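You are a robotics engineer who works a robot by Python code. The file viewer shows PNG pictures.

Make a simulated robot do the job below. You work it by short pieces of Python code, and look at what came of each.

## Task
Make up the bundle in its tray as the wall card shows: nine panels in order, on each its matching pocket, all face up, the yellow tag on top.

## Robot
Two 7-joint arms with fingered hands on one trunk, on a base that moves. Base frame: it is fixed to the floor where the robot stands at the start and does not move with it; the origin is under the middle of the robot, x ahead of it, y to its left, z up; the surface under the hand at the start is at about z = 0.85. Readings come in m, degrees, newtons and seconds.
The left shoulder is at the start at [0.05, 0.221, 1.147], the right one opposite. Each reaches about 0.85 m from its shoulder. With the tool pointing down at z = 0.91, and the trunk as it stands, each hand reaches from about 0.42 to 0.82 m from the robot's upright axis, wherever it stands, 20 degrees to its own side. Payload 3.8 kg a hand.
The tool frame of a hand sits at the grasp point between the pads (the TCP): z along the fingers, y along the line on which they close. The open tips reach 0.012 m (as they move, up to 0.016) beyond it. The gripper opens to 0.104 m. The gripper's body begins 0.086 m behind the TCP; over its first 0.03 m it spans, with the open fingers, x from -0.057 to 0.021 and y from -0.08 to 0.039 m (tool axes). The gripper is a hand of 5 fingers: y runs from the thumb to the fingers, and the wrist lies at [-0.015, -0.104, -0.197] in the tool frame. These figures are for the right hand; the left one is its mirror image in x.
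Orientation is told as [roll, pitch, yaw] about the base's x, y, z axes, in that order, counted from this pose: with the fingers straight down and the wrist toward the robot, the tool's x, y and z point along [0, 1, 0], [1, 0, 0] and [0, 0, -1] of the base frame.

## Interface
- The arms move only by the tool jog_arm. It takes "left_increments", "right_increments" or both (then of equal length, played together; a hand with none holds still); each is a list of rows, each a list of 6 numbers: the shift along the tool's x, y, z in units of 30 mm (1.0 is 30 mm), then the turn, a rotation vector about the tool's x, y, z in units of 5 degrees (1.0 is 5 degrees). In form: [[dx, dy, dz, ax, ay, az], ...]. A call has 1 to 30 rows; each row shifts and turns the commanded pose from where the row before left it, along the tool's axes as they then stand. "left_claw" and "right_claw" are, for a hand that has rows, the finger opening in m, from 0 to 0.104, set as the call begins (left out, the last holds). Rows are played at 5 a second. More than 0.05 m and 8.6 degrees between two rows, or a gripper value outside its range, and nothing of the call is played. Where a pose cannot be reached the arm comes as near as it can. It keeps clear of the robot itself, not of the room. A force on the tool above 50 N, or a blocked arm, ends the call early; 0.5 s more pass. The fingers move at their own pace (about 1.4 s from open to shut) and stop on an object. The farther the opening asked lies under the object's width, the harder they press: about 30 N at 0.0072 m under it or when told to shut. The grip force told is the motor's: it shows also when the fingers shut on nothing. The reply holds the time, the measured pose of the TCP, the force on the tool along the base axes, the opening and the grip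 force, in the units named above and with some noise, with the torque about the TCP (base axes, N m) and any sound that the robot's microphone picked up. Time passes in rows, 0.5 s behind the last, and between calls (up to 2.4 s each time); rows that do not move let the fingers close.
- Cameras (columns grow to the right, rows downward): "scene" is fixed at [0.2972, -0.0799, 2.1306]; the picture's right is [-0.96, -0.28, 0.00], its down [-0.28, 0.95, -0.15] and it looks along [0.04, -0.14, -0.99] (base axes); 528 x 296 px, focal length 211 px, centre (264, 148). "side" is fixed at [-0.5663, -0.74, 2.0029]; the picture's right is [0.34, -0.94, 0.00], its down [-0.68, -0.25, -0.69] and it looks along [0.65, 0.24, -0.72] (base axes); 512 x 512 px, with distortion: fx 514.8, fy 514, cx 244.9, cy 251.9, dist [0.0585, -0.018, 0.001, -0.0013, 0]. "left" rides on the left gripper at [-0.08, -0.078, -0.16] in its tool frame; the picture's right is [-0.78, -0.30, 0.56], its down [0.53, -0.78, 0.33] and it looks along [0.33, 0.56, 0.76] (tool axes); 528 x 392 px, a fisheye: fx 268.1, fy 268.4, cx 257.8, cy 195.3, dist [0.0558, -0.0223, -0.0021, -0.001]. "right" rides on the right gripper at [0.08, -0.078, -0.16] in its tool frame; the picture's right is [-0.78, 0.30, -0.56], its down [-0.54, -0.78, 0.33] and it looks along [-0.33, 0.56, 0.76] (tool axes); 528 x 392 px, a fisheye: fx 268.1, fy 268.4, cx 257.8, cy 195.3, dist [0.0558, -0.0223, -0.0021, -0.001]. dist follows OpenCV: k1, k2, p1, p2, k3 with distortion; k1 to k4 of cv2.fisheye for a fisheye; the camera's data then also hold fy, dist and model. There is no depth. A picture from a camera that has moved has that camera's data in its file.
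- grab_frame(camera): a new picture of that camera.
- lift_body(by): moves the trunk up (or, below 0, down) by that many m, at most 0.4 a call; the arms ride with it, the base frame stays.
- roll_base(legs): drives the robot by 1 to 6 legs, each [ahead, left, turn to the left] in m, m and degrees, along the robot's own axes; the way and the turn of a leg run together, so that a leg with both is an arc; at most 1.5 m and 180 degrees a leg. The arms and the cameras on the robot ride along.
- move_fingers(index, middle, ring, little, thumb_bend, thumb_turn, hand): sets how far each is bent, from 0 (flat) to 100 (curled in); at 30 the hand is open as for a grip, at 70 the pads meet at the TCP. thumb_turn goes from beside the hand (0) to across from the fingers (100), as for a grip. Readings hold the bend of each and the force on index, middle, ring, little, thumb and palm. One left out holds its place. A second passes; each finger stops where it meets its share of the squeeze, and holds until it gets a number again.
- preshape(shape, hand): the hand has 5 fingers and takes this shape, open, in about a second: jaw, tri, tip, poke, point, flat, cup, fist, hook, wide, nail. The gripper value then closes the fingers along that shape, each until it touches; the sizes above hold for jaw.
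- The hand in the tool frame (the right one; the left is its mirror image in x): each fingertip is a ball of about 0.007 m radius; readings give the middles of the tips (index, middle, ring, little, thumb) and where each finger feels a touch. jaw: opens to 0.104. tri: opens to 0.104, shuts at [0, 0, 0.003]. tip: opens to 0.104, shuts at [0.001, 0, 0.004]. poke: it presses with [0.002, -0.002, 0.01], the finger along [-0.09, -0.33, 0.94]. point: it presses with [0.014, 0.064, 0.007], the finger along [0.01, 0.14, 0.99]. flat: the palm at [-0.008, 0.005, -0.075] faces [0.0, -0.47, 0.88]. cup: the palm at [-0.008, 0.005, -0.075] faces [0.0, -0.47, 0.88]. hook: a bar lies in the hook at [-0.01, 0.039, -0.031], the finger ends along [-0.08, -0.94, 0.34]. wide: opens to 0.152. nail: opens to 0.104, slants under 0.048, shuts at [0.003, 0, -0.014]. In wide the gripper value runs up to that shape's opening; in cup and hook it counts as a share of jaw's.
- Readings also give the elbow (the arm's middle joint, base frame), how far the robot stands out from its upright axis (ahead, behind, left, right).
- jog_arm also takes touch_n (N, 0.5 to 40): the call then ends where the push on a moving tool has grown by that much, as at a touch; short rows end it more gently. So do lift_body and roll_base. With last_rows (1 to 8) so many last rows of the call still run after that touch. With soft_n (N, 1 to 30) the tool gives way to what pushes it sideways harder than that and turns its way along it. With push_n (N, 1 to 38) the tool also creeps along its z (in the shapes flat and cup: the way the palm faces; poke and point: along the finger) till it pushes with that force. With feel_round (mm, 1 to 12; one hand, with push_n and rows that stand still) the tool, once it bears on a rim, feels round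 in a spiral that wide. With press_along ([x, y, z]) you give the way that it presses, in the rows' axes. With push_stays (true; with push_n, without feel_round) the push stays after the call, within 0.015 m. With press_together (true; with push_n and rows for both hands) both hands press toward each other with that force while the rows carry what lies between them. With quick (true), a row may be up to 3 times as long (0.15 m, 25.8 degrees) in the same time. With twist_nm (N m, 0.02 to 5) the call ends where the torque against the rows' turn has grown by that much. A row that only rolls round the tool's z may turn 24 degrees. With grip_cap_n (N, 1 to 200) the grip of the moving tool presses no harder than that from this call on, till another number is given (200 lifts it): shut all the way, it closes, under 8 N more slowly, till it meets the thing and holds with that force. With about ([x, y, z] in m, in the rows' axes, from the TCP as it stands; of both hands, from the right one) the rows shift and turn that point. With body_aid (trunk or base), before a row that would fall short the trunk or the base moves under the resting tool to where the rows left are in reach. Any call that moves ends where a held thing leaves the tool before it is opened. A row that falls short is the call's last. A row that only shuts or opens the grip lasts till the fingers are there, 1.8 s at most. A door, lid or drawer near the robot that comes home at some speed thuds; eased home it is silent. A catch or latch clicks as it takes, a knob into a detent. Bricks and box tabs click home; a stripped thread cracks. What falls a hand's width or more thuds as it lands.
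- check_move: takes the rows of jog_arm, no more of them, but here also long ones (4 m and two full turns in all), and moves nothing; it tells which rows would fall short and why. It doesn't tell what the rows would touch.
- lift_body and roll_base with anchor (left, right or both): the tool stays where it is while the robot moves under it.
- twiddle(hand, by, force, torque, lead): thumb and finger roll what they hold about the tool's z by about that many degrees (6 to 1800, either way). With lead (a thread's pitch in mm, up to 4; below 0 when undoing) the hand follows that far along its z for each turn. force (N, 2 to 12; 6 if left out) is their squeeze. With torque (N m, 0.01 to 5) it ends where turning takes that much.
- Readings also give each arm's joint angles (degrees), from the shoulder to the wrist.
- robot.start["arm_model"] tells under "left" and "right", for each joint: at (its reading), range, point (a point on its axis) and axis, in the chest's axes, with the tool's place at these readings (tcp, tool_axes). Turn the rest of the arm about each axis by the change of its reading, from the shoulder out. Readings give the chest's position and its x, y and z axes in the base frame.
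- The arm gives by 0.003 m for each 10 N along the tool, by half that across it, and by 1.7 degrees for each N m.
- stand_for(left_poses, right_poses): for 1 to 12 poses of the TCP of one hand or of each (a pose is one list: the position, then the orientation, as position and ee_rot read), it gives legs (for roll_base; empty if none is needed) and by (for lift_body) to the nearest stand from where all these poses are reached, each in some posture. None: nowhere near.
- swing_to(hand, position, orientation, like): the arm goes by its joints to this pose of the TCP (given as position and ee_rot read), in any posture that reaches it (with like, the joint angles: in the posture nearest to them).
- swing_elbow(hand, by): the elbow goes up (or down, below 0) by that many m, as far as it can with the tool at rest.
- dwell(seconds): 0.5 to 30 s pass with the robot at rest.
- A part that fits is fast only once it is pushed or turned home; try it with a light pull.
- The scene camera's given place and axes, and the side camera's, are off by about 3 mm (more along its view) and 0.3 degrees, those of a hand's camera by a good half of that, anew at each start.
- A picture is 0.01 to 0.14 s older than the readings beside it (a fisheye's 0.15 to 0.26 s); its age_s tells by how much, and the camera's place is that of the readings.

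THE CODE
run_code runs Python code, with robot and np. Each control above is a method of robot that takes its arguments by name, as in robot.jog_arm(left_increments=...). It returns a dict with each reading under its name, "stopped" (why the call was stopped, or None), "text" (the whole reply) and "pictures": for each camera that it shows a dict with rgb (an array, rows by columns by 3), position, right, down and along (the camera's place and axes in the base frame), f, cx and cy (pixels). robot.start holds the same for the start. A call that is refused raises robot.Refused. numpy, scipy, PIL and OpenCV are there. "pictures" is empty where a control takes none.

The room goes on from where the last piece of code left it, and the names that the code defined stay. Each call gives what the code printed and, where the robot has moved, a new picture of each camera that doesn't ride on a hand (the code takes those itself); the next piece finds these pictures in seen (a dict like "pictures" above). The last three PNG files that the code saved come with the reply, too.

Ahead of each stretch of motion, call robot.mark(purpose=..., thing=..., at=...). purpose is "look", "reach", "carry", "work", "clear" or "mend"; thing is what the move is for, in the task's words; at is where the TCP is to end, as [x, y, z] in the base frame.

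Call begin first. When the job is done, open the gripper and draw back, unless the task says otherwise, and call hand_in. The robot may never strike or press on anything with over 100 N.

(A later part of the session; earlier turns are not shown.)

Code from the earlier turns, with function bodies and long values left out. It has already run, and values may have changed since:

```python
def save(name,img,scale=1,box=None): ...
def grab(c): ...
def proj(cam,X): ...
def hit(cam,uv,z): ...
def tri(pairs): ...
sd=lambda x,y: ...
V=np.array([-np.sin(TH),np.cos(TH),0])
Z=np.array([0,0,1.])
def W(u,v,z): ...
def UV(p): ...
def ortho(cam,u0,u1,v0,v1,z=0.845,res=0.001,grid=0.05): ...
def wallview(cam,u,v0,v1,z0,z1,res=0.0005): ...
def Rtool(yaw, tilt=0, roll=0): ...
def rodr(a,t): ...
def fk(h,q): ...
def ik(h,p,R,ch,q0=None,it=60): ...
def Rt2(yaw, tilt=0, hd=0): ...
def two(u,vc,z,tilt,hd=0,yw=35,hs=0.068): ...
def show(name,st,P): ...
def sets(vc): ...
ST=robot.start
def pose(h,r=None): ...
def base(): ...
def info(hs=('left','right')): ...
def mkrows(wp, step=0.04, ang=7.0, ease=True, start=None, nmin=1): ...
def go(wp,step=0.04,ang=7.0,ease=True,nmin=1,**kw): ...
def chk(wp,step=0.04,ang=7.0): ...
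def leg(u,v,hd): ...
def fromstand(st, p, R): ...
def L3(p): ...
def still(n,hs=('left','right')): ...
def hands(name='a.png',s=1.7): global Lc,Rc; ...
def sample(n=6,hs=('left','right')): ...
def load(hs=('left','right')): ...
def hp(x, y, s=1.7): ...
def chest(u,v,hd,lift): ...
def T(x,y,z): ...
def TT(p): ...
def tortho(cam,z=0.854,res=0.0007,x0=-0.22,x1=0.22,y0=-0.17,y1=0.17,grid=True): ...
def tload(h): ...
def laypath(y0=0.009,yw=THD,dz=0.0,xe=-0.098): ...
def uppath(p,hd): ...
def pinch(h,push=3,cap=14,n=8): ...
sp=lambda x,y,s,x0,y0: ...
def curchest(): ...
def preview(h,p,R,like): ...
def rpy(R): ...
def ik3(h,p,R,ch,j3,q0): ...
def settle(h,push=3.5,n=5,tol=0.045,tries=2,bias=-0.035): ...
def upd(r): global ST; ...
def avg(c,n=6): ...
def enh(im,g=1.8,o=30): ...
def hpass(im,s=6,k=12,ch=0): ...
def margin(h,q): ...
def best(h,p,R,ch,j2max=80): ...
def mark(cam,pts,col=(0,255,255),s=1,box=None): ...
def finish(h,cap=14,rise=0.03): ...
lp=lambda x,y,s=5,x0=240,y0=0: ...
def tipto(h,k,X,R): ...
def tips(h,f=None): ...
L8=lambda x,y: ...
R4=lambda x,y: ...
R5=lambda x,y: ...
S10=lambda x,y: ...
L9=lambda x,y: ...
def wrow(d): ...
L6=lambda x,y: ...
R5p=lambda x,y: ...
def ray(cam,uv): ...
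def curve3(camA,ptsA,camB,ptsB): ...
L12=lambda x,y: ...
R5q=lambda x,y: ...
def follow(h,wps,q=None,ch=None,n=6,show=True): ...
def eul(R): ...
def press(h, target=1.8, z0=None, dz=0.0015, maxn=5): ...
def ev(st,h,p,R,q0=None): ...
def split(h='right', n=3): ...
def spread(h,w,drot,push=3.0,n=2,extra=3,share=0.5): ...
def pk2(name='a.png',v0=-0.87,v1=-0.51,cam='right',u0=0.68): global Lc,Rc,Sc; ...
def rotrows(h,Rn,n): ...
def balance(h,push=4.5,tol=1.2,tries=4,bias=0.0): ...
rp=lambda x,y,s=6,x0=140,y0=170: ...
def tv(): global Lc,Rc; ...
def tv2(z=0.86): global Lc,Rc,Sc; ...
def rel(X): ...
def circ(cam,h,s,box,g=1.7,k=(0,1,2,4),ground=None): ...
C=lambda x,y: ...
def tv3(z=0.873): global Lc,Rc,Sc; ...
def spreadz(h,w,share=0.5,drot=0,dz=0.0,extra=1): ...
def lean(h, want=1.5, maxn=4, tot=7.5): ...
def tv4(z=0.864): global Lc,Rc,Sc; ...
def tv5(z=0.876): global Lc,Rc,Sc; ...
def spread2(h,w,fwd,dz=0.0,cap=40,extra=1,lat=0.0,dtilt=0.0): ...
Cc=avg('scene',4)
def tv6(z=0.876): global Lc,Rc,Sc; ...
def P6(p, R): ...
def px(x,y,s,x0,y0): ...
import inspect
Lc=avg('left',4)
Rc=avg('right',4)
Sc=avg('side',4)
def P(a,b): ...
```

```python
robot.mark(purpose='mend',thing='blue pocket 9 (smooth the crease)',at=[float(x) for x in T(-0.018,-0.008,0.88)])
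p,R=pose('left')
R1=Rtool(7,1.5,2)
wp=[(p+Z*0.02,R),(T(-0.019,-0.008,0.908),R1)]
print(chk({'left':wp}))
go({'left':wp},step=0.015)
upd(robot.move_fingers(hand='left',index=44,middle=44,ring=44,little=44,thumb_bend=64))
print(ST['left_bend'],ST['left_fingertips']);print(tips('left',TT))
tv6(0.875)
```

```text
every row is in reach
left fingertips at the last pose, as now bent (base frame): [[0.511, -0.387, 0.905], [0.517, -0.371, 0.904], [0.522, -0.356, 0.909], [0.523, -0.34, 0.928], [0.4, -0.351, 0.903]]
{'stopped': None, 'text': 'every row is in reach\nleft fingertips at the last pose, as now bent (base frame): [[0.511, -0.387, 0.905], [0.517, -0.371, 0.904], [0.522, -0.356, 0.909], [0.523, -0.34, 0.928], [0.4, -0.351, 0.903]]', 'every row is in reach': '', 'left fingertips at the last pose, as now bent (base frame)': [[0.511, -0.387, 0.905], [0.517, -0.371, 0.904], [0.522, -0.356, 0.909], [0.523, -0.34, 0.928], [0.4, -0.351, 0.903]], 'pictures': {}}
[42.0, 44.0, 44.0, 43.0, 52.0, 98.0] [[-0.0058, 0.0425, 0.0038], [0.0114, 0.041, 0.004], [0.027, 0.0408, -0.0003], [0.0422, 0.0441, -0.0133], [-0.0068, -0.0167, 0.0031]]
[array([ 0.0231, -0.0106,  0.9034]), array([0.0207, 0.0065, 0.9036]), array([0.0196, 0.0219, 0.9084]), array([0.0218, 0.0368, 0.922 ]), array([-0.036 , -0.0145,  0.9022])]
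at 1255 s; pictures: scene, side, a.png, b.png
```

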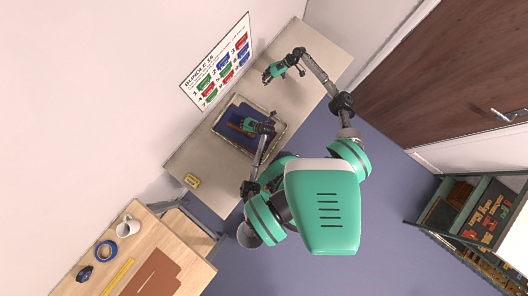

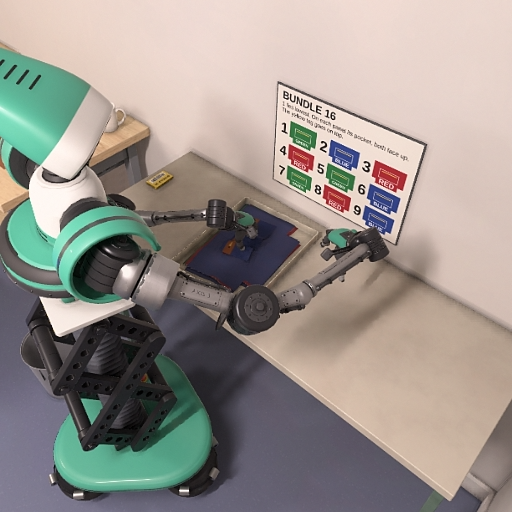

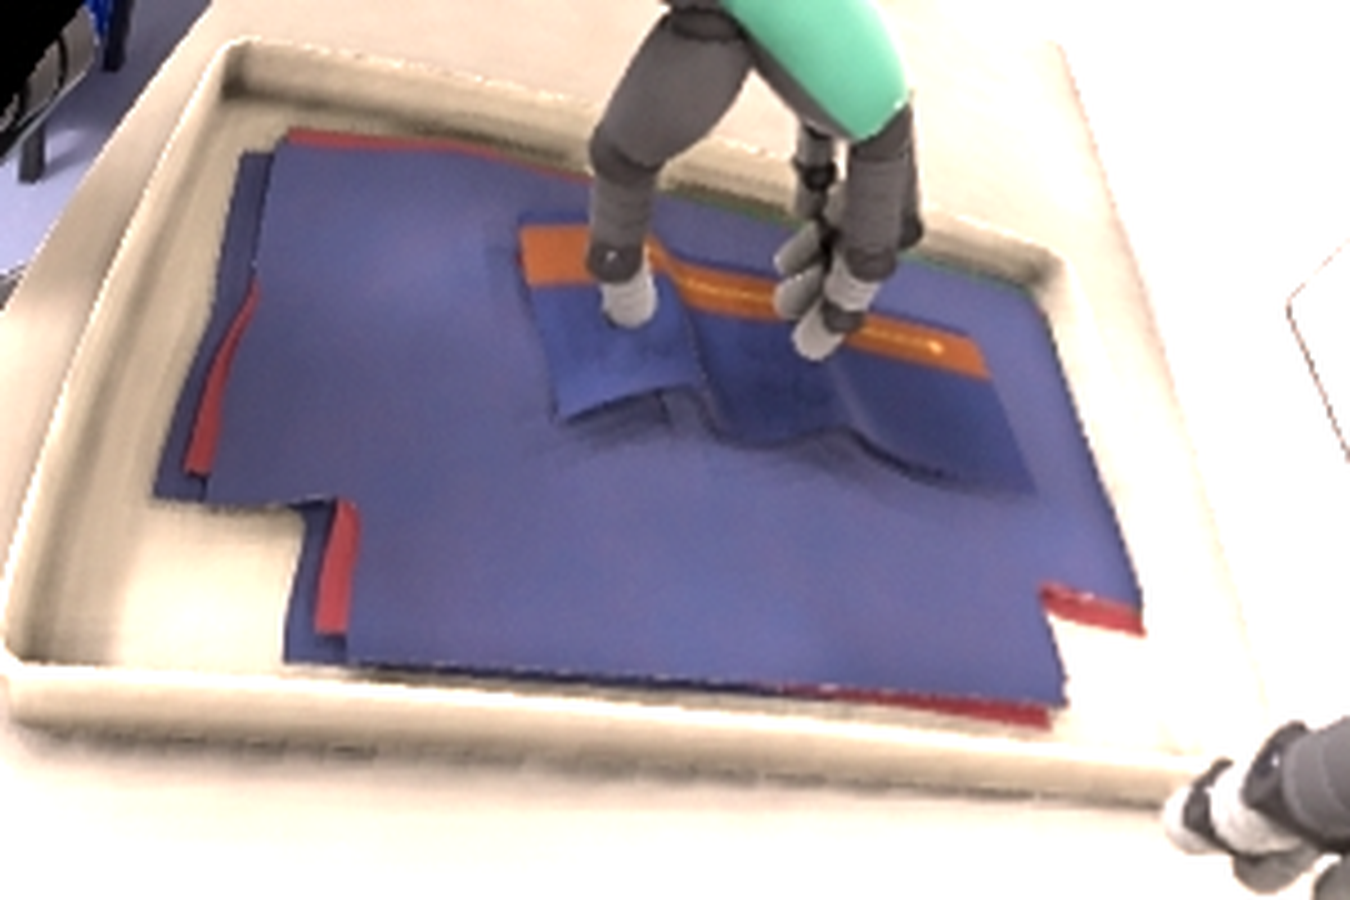

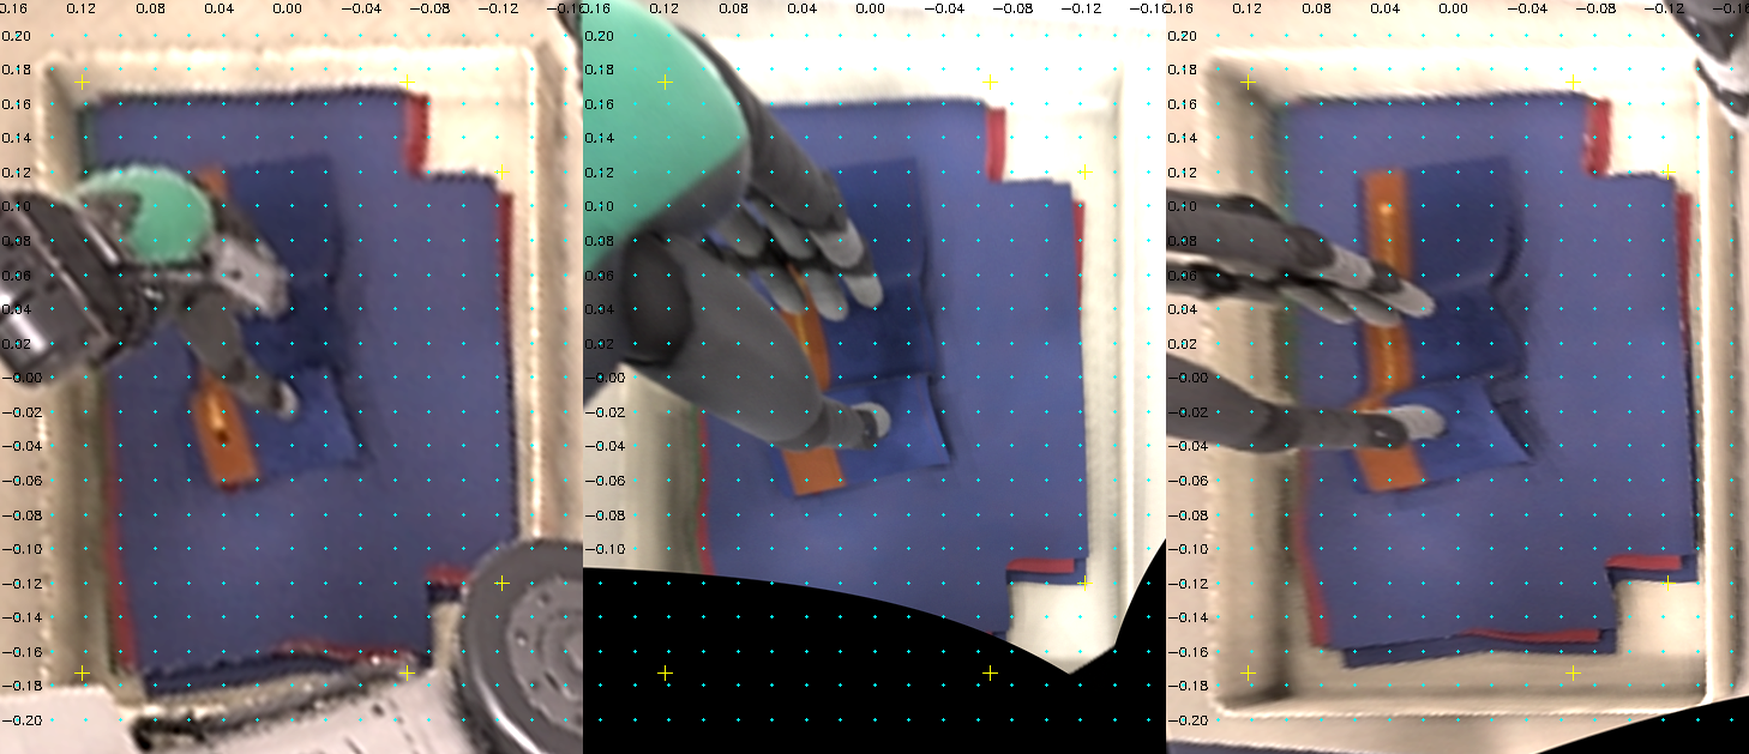

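```python
R1=Rtool(7,4,2)
go({'left':[(T(-0.015,-0.004,0.886),R1)]},step=0.012,ease=False)
print(ST['left_bend'],ST['left_fingertips'])
press('left',4.0,z0=0.8775,dz=0.0015,maxn=4)
split('left');print(tips('left',TT),ST['left_bend'])
tv6(0.875)
```

```text
[44.0, 44.0, 44.0, 43.0, 65.0, 98.0] [[-0.0058, 0.0412, 0.0036], [0.0114, 0.041, 0.004], [0.027, 0.0408, -0.0003], [0.0422, 0.0441, -0.0133], [-0.0068, -0.0167, 0.0031]]
  press z 0.8788 F 2.79 tx 0.059
  F 2.76 tx 0.059 thumb 3.06 fingers -0.30 Fuv [-0.26 -0.42] w 0.042 tips [[np.float64(0.605), np.float64(-0.1466), np.float64(0.8779)], [np.float64(0.6026), np.float64(-0.1314), np.float64(0.8827)], [np.float64(0.5515), np.float64(-0.1705), np.float64(0.8741)]]
[array([ 0.0267, -0.0087,  0.8777]), array([0.0257, 0.0085, 0.8779]), array([0.0244, 0.0239, 0.8827]), array([0.0261, 0.0387, 0.8964]), array([-0.0294, -0.0114,  0.8741])] [44.0, 44.0, 44.0, 43.0, 65.0, 98.0]
at 1257 s; pictures: scene, side, a.png, b.png
```

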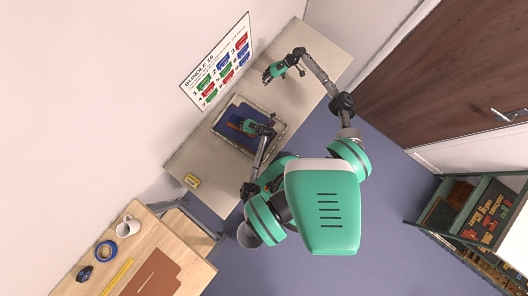

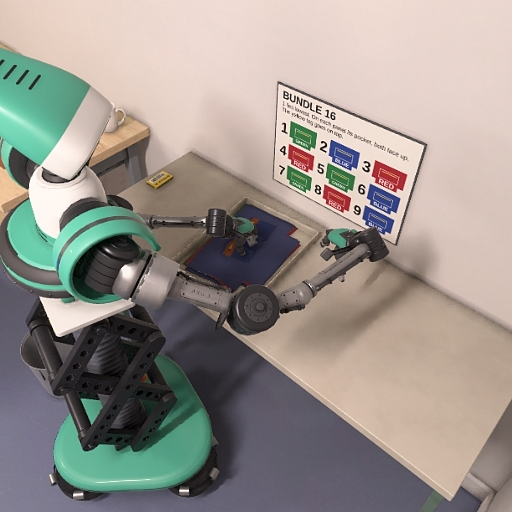

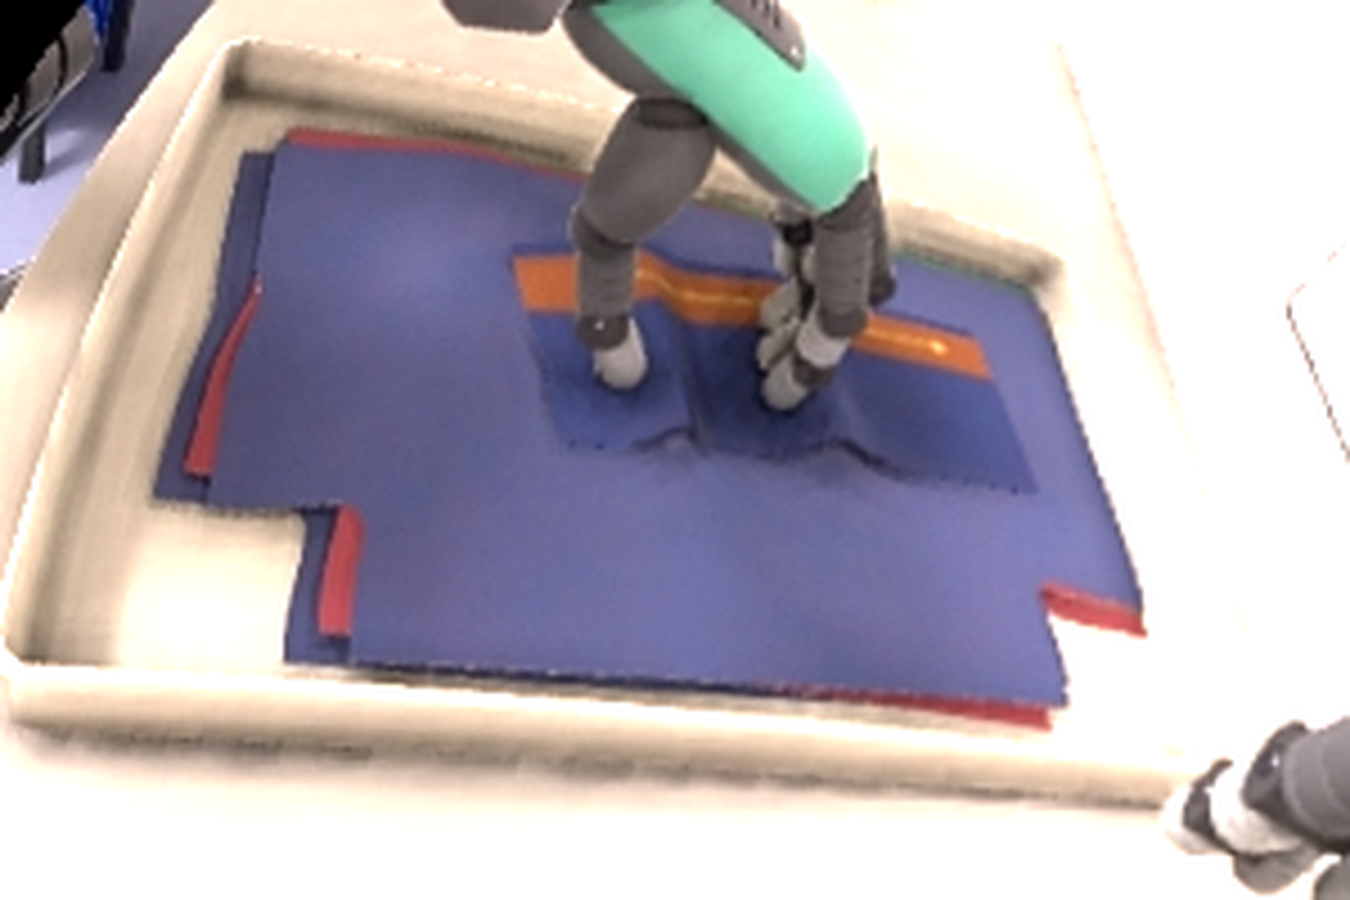

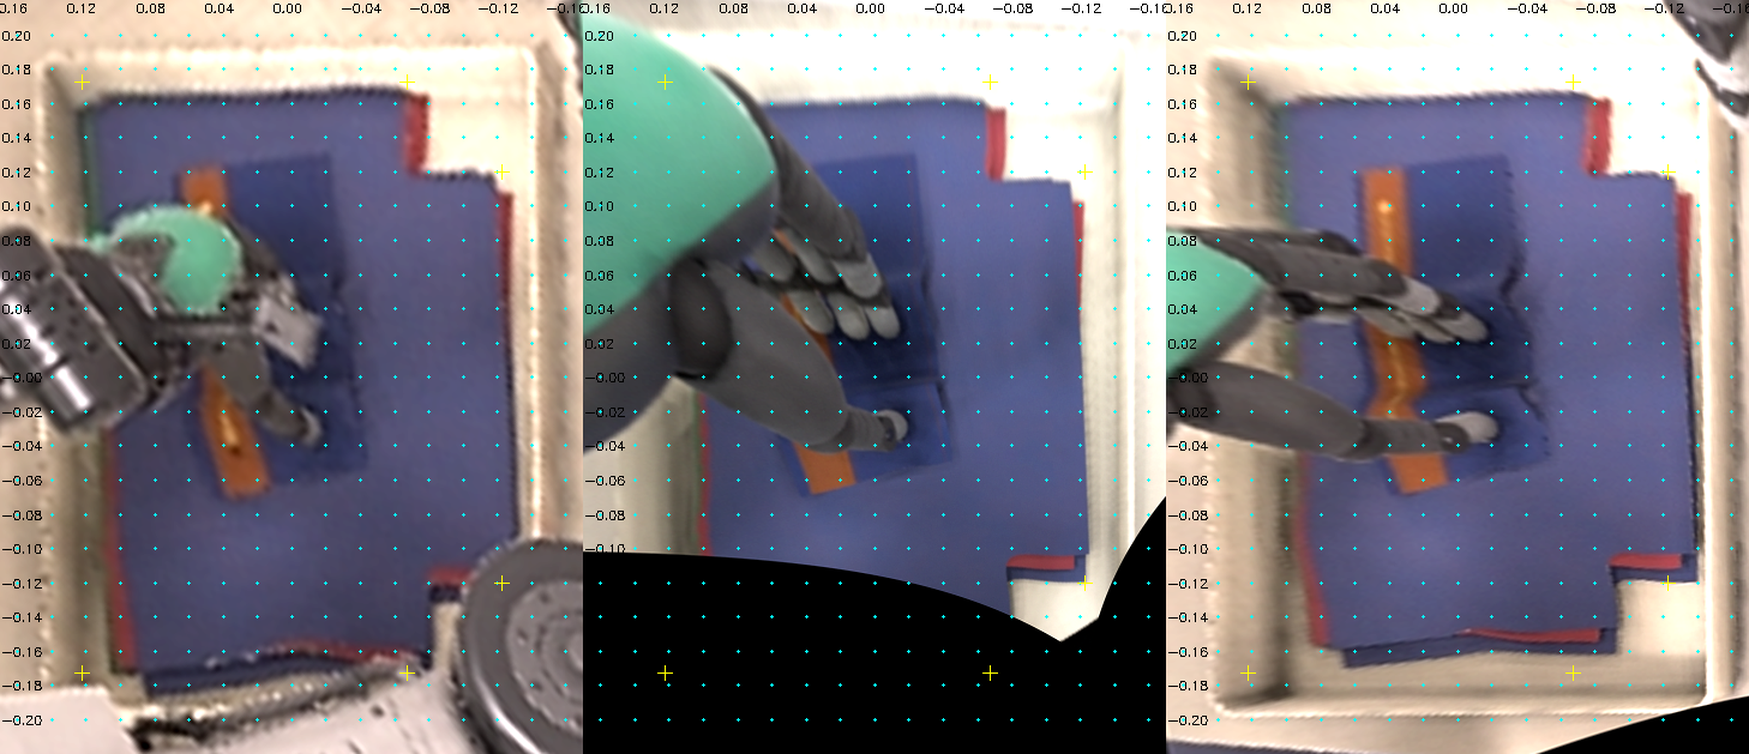

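```python
robot.mark(purpose='work',thing='blue pocket 9 (smooth the crease)',at=[float(x) for x in pose('left')[0]])
upd(robot.jog_arm(left_increments=[[0,0,0,0.6,0,0]]+[[0]*6]*3,about=[-0.007,-0.017,0.003]))
Ft,Ff=split('left');print(tips('left',TT))
if Ff>0.6 and Ft>1.5:
    upd(robot.move_fingers(hand='left',thumb_bend=50))
    print(ST['left_bend'],ST['left_contact_force'],ST['left_wrist_torque'],tips('left',TT))
tv6(0.872)
```

```text
F 2.48 tx 0.026 thumb 2.27 fingers 0.21 Fuv [ 0.25 -0.78] w 0.0421 tips [[np.float64(0.6055), np.float64(-0.1468), np.float64(0.8754)], [np.float64(0.6034), np.float64(-0.1315), np.float64(0.8803)], [np.float64(0.5519), np.float64(-0.1707), np.float64(0.8747)]]
[array([ 0.0272, -0.0089,  0.8752]), array([0.0262, 0.0083, 0.8754]), array([0.0252, 0.0237, 0.8803]), array([0.0276, 0.0385, 0.8939]), array([-0.029 , -0.0117,  0.8747])]
at 1258 s; pictures: scene, side, a.png, b.png
```

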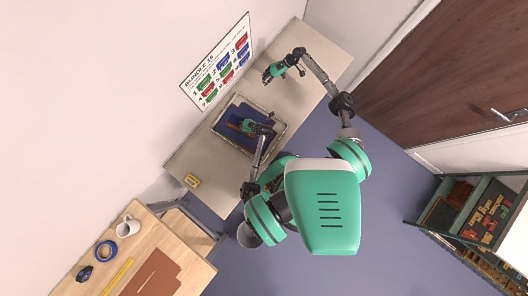

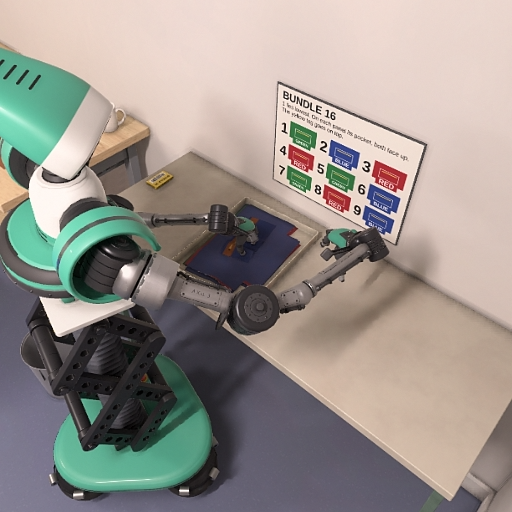

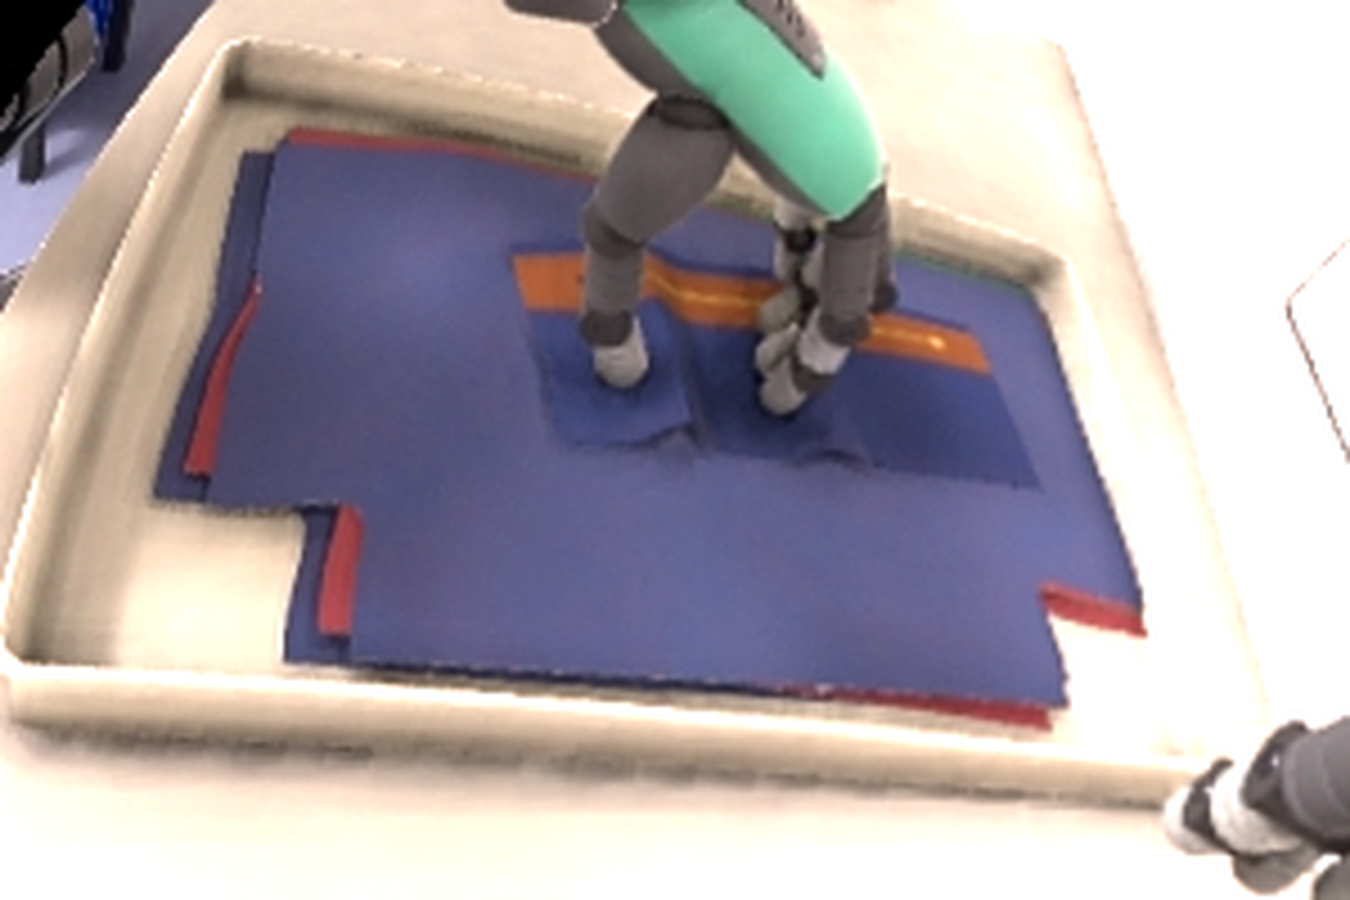

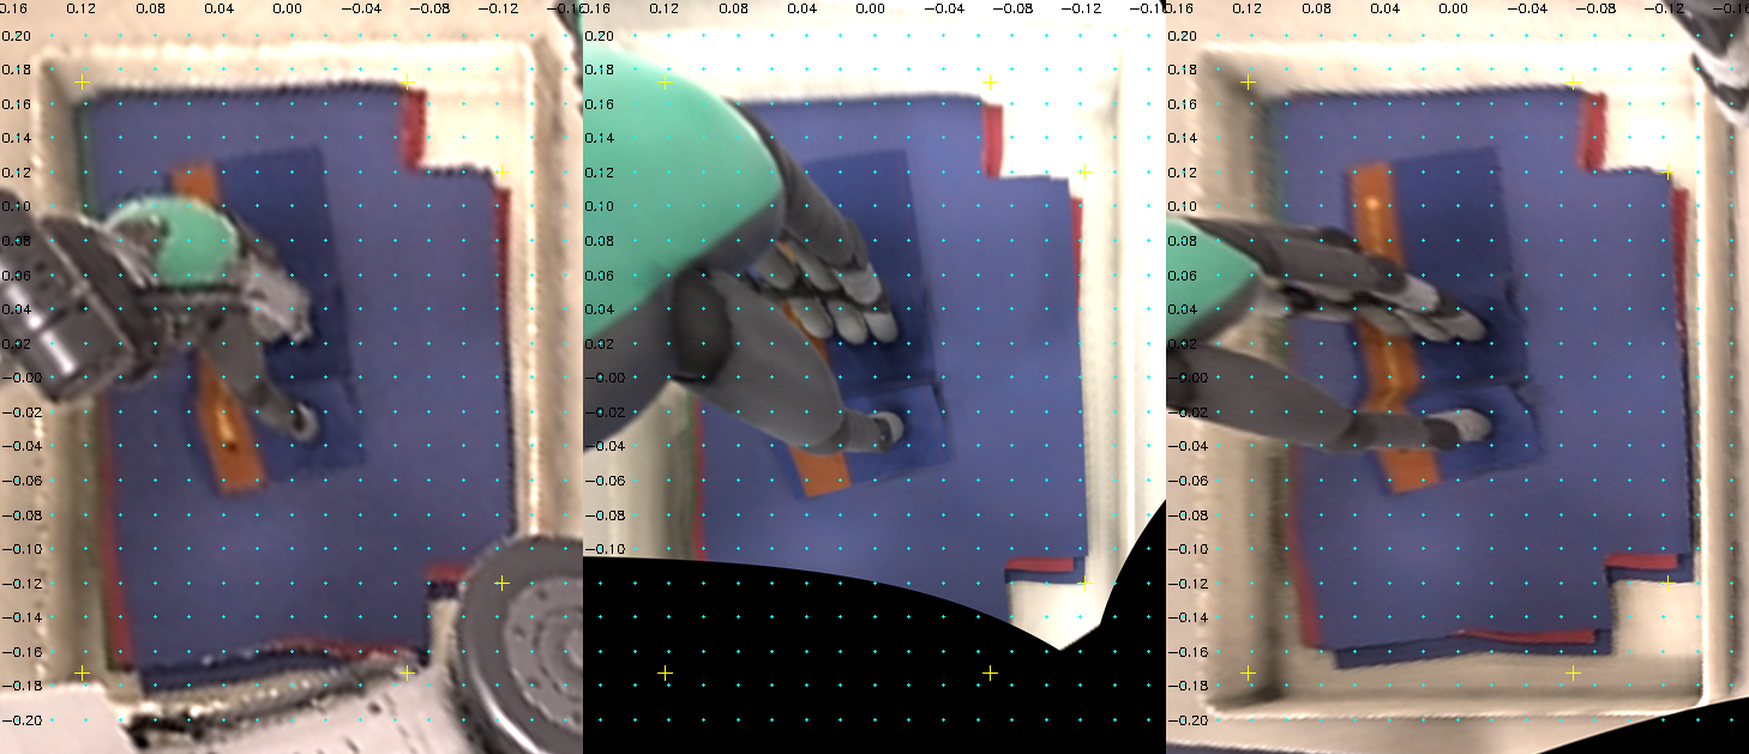

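```python
upd(robot.jog_arm(left_increments=[[0,0,0.025,0.2,0,0]]+[[0]*6]*3,about=[-0.007,-0.017,0.003]))
Ft,Ff=split('left');print(tips('left',TT))
if Ft>1.5:
    upd(robot.move_fingers(hand='left',thumb_bend=50))
    print(ST['left_bend'],ST['left_contact_force'],ST['left_wrist_torque'],tips('left',TT))
tv6(0.872)
```

```text
F 4.93 tx -0.043 thumb 2.84 fingers 2.09 Fuv [0.23 0.19] w 0.0421 tips [[np.float64(0.6054), np.float64(-0.1471), np.float64(0.8748)], [np.float64(0.6034), np.float64(-0.1318), np.float64(0.8797)], [np.float64(0.5519), np.float64(-0.171), np.float64(0.8746)]]
[array([ 0.0271, -0.0091,  0.8746]), array([0.0261, 0.0081, 0.8748]), array([0.0251, 0.0235, 0.8797]), array([0.0277, 0.0383, 0.8932]), array([-0.0291, -0.0119,  0.8746])]
[44.0, 45.0, 44.0, 43.0, 51.0, 98.0] [0.2, 0.8, 4.3] [0.01, -0.09, 0.0] [array([ 0.0272, -0.0086,  0.8745]), array([0.0255, 0.0086, 0.8745]), array([0.0252, 0.024 , 0.8796]), array([0.0277, 0.0388, 0.8931]), array([-0.0464, -0.0112,  0.8747])]
at 1260 s; pictures: scene, side, a.png, b.png
```

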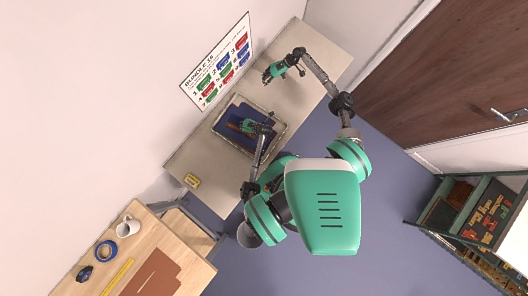

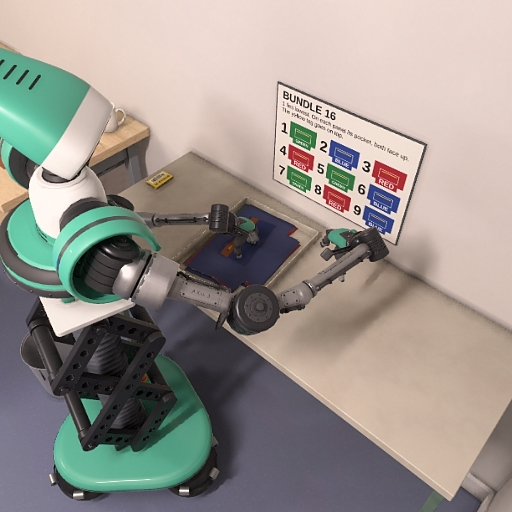

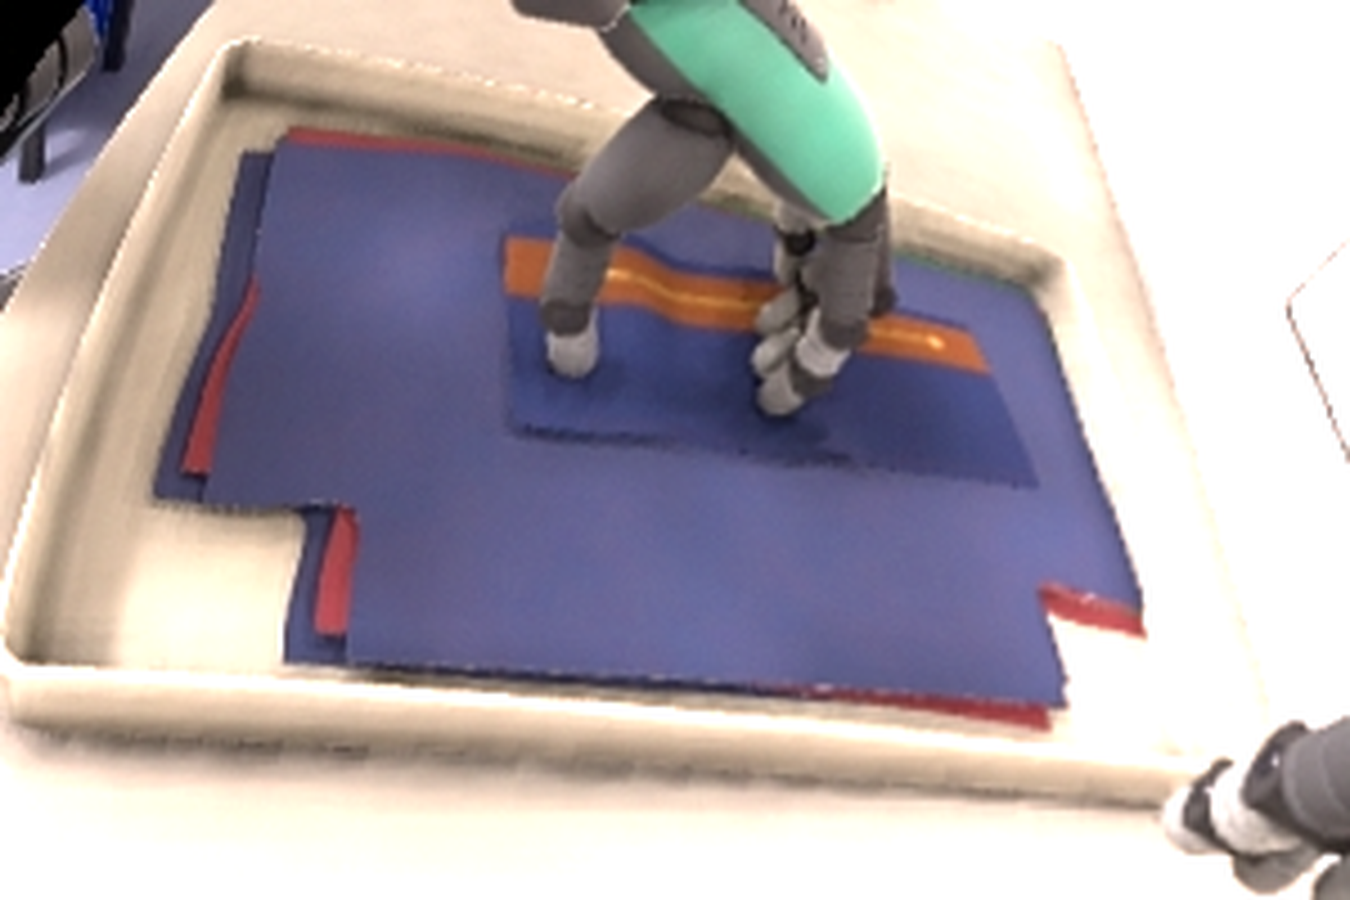

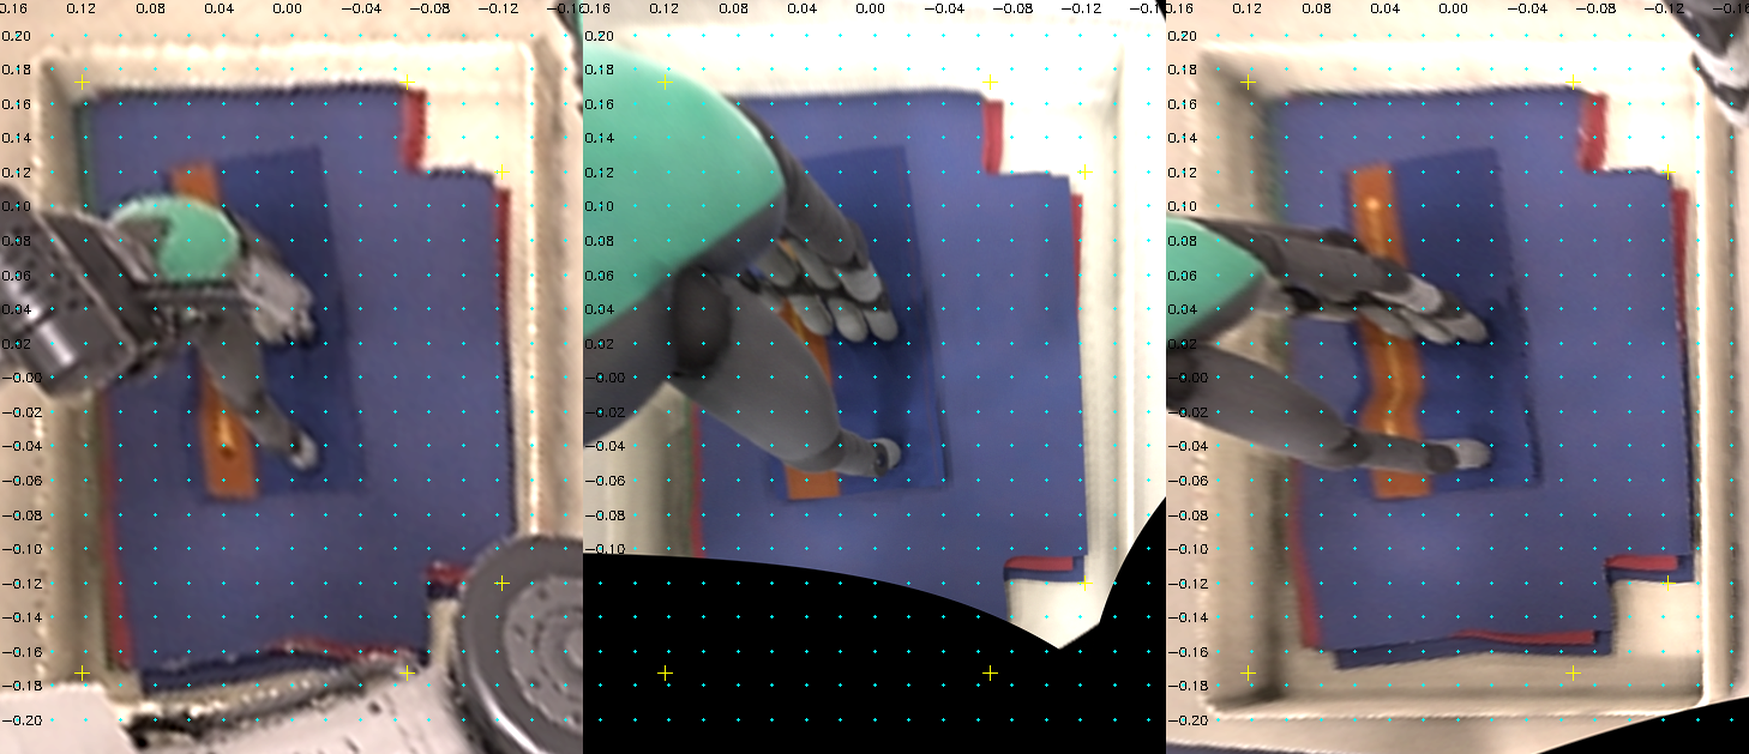

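```python
upd(robot.jog_arm(left_increments=[[0,0,-0.008,-0.3,0,0]]+[[0]*6]*3,about=[-0.007,-0.034,0.003]))
Ft,Ff=split('left');print(tips('left',TT))
if Ft>1.0 and Ff<0.6*Ft:
    upd(robot.move_fingers(hand='left',thumb_bend=36))
    print(ST['left_bend'],ST['left_contact_force'],ST['left_wrist_torque'],tips('left',TT))
tv6(0.872)
```

```text
F 2.31 tx 0.048 thumb 1.94 fingers 0.37 Fuv [ 0.7  -0.17] w 0.0584 tips [[np.float64(0.6053), np.float64(-0.1455), np.float64(0.8741)], [np.float64(0.6038), np.float64(-0.1302), np.float64(0.8792)], [np.float64(0.5351), np.float64(-0.1705), np.float64(0.8732)]]
[array([ 0.0267, -0.0072,  0.8741]), array([0.0261, 0.0096, 0.8741]), array([0.0257, 0.025 , 0.8792]), array([0.028 , 0.0398, 0.8929]), array([-0.0458, -0.0102,  0.8732])]
[44.0, 44.0, 44.0, 43.0, 36.0, 98.0] [1.1, -0.6, 1.9] [0.05, 0.02, 0.0] [array([ 0.027 , -0.0075,  0.8732]), array([0.0259, 0.0096, 0.8738]), array([0.0254, 0.025 , 0.8789]), array([0.0278, 0.0399, 0.8926]), array([-0.0659, -0.007 ,  0.873 ])]
at 1262 s; pictures: scene, side, a.png, b.png
```

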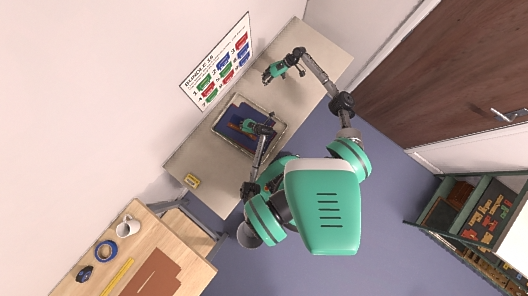

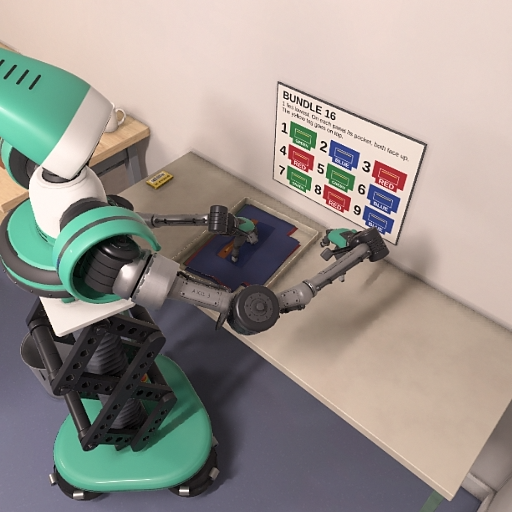

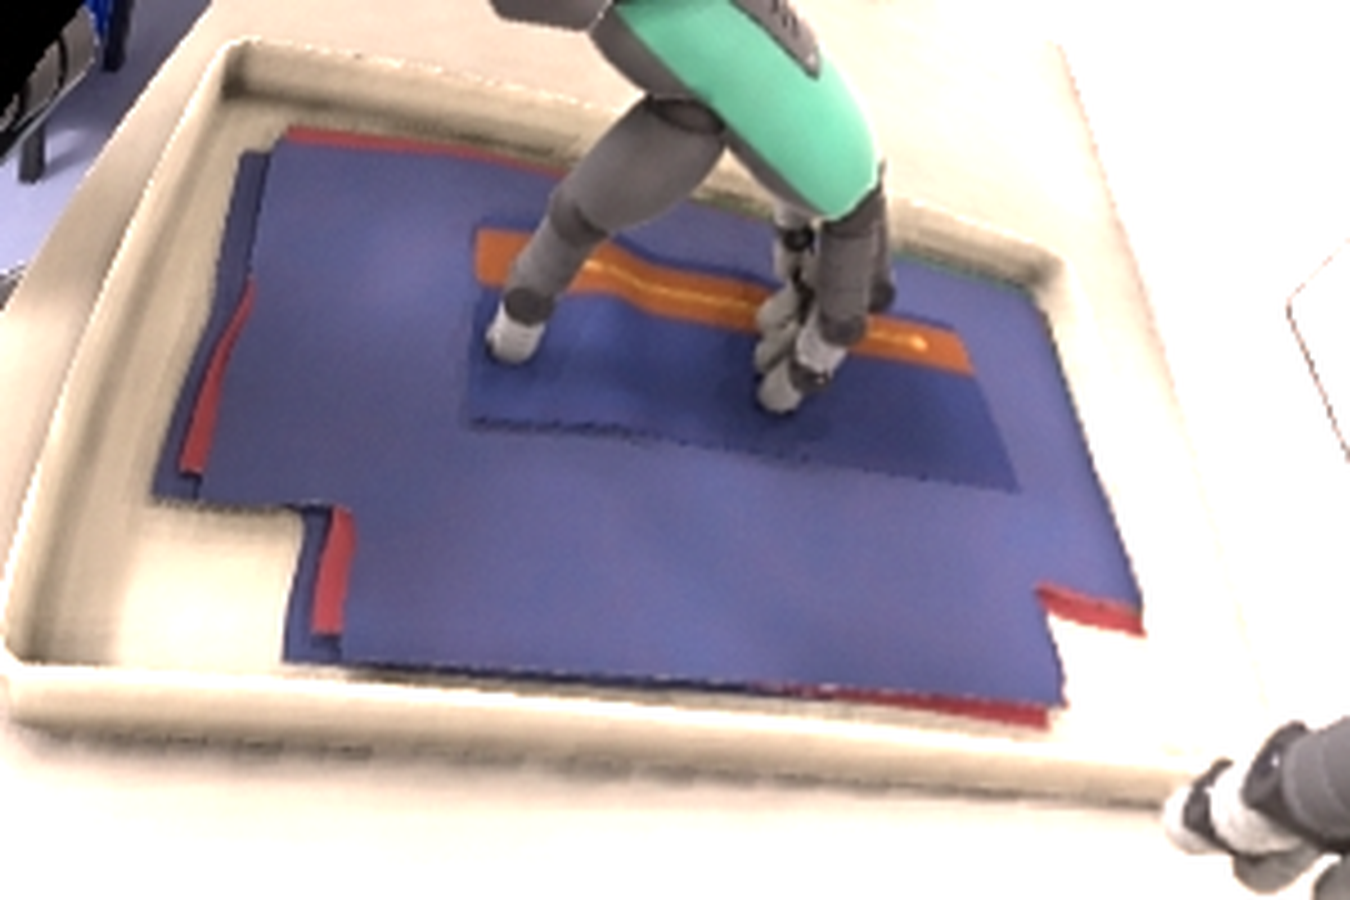

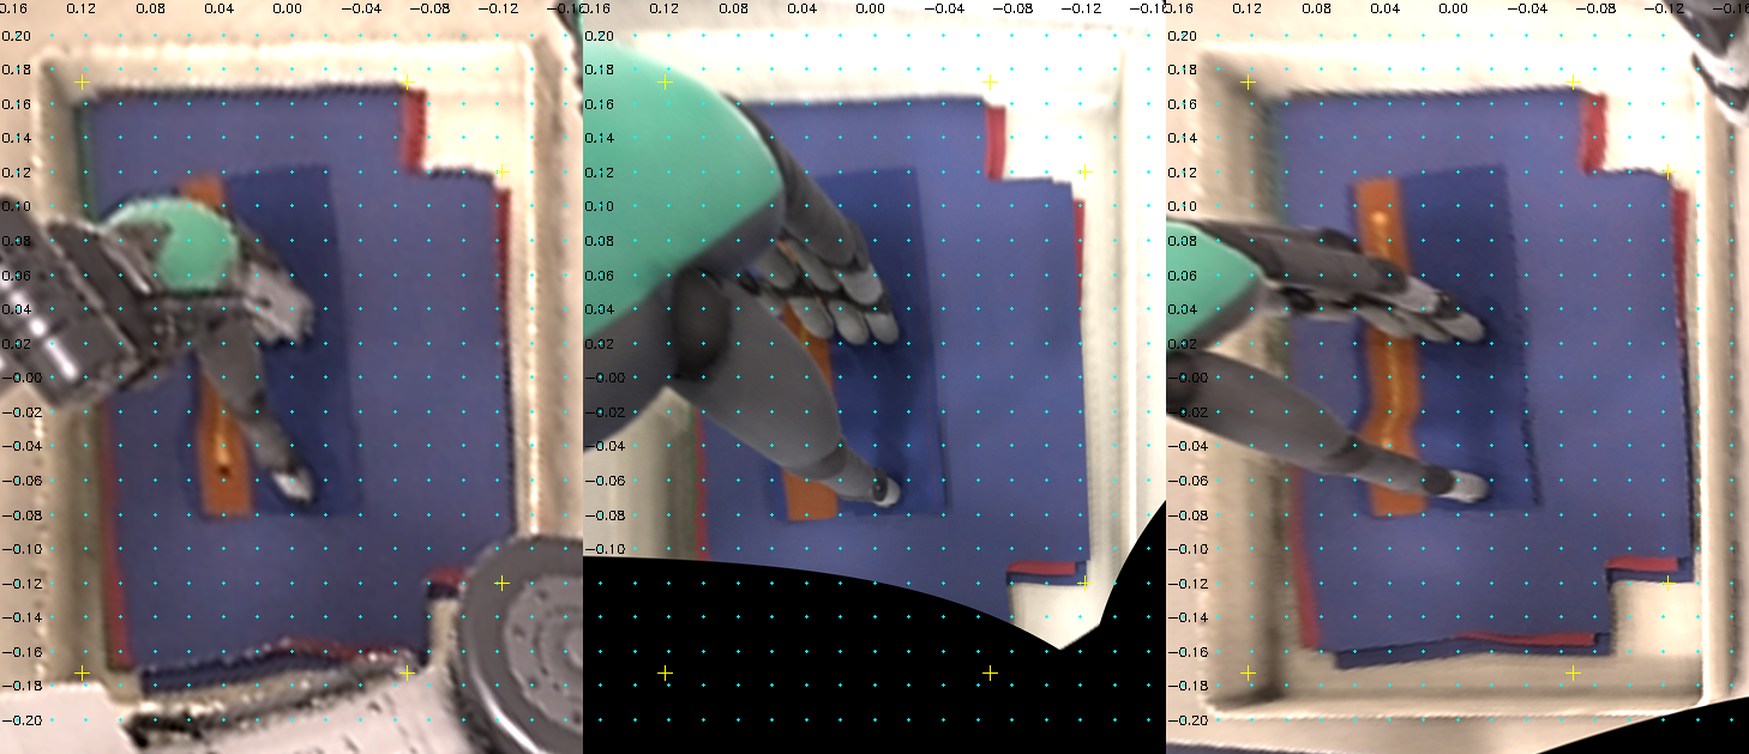

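```python
p,R=pose('left')
Rt=Rtool(-87.5,0,0)
wp=[(p+Z*0.008,Rtool(7,6,2)),(p+Z*0.05+V*0.01,Rtool(0,4,2)),(W(0.60,0.05,0.96),Rtool(-45,0,0)),(W(0.636,0.29,0.93),Rt)]
print(chk({'left':wp})['text'])
wp2=wp+[(W(0.636,0.308,0.862),Rt),(W(0.636,0.29,0.93),Rt),(T(0.0,0.005,0.93),Rtool(-83,0,0)),(T(0.0,0.005,0.885),Rtool(-83,0,0))]
print(chk({'left':wp2})['text'])
Sc=avg('side',4);Cc=avg('scene',4)
save('a.png',np.hstack([ortho(Sc,0.54,0.74,0.2,0.4,0.86,0.0004,0.02),ortho(Cc,0.54,0.74,0.2,0.4,0.86,0.0004,0.02)]),1.5)
```

```text
every row is in reach
left fingertips at the last pose, as now bent (base frame): [[0.678, -0.009, 0.927], [0.694, -0.013, 0.927], [0.709, -0.02, 0.931], [0.722, -0.028, 0.944], [0.714, 0.077, 0.928]]
every row is in reach
left fingertips at the last pose, as now bent (base frame): [[0.678, -0.009, 0.927], [0.694, -0.013, 0.927], [0.709, -0.02, 0.931], [0.722, -0.028, 0.944], [0.714, 0.077, 0.928]]
Traceback (most recent call last):
  File "code481", line 6, in <module>
    print(chk({'left':wp2})['text'])
          ~~~^^^^^^^^^^^^^^
  File "code8", line 49, in chk
    r=robot.check_move(**mkrows(wp,step,ang));print(r['text']);return r
Refused: the rows must be a list of 1 to 30 entries
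at 1262 s; pictures: scene, side
```

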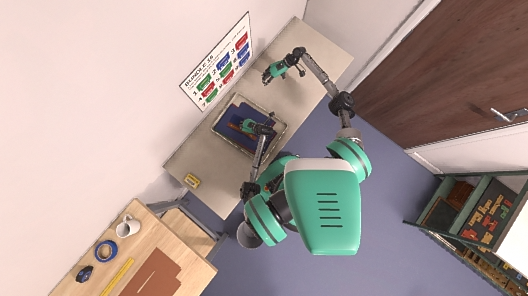

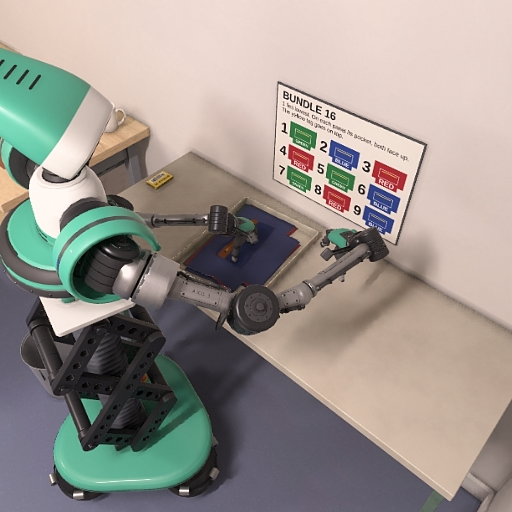

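```python
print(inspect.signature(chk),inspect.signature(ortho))
r=chk({'left':wp2},step=0.12,ang=20)
Sc=avg('side',4);Cc=avg('scene',4)
save('a.png',np.hstack([ortho(Sc,0.54,0.74,0.2,0.4,0.86,0.0004,0.02),ortho(Cc,0.54,0.74,0.2,0.4,0.86,0.0004,0.02)]),1.5)
save('b.png',Sc['rgb'],14,(130,155,190,205))
```

```text
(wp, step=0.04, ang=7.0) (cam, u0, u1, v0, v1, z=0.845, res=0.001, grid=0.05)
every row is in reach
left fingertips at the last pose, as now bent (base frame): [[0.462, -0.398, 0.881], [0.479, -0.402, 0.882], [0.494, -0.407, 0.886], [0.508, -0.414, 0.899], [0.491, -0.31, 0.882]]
at 1262 s; pictures: scene, side, a.png, b.png
```

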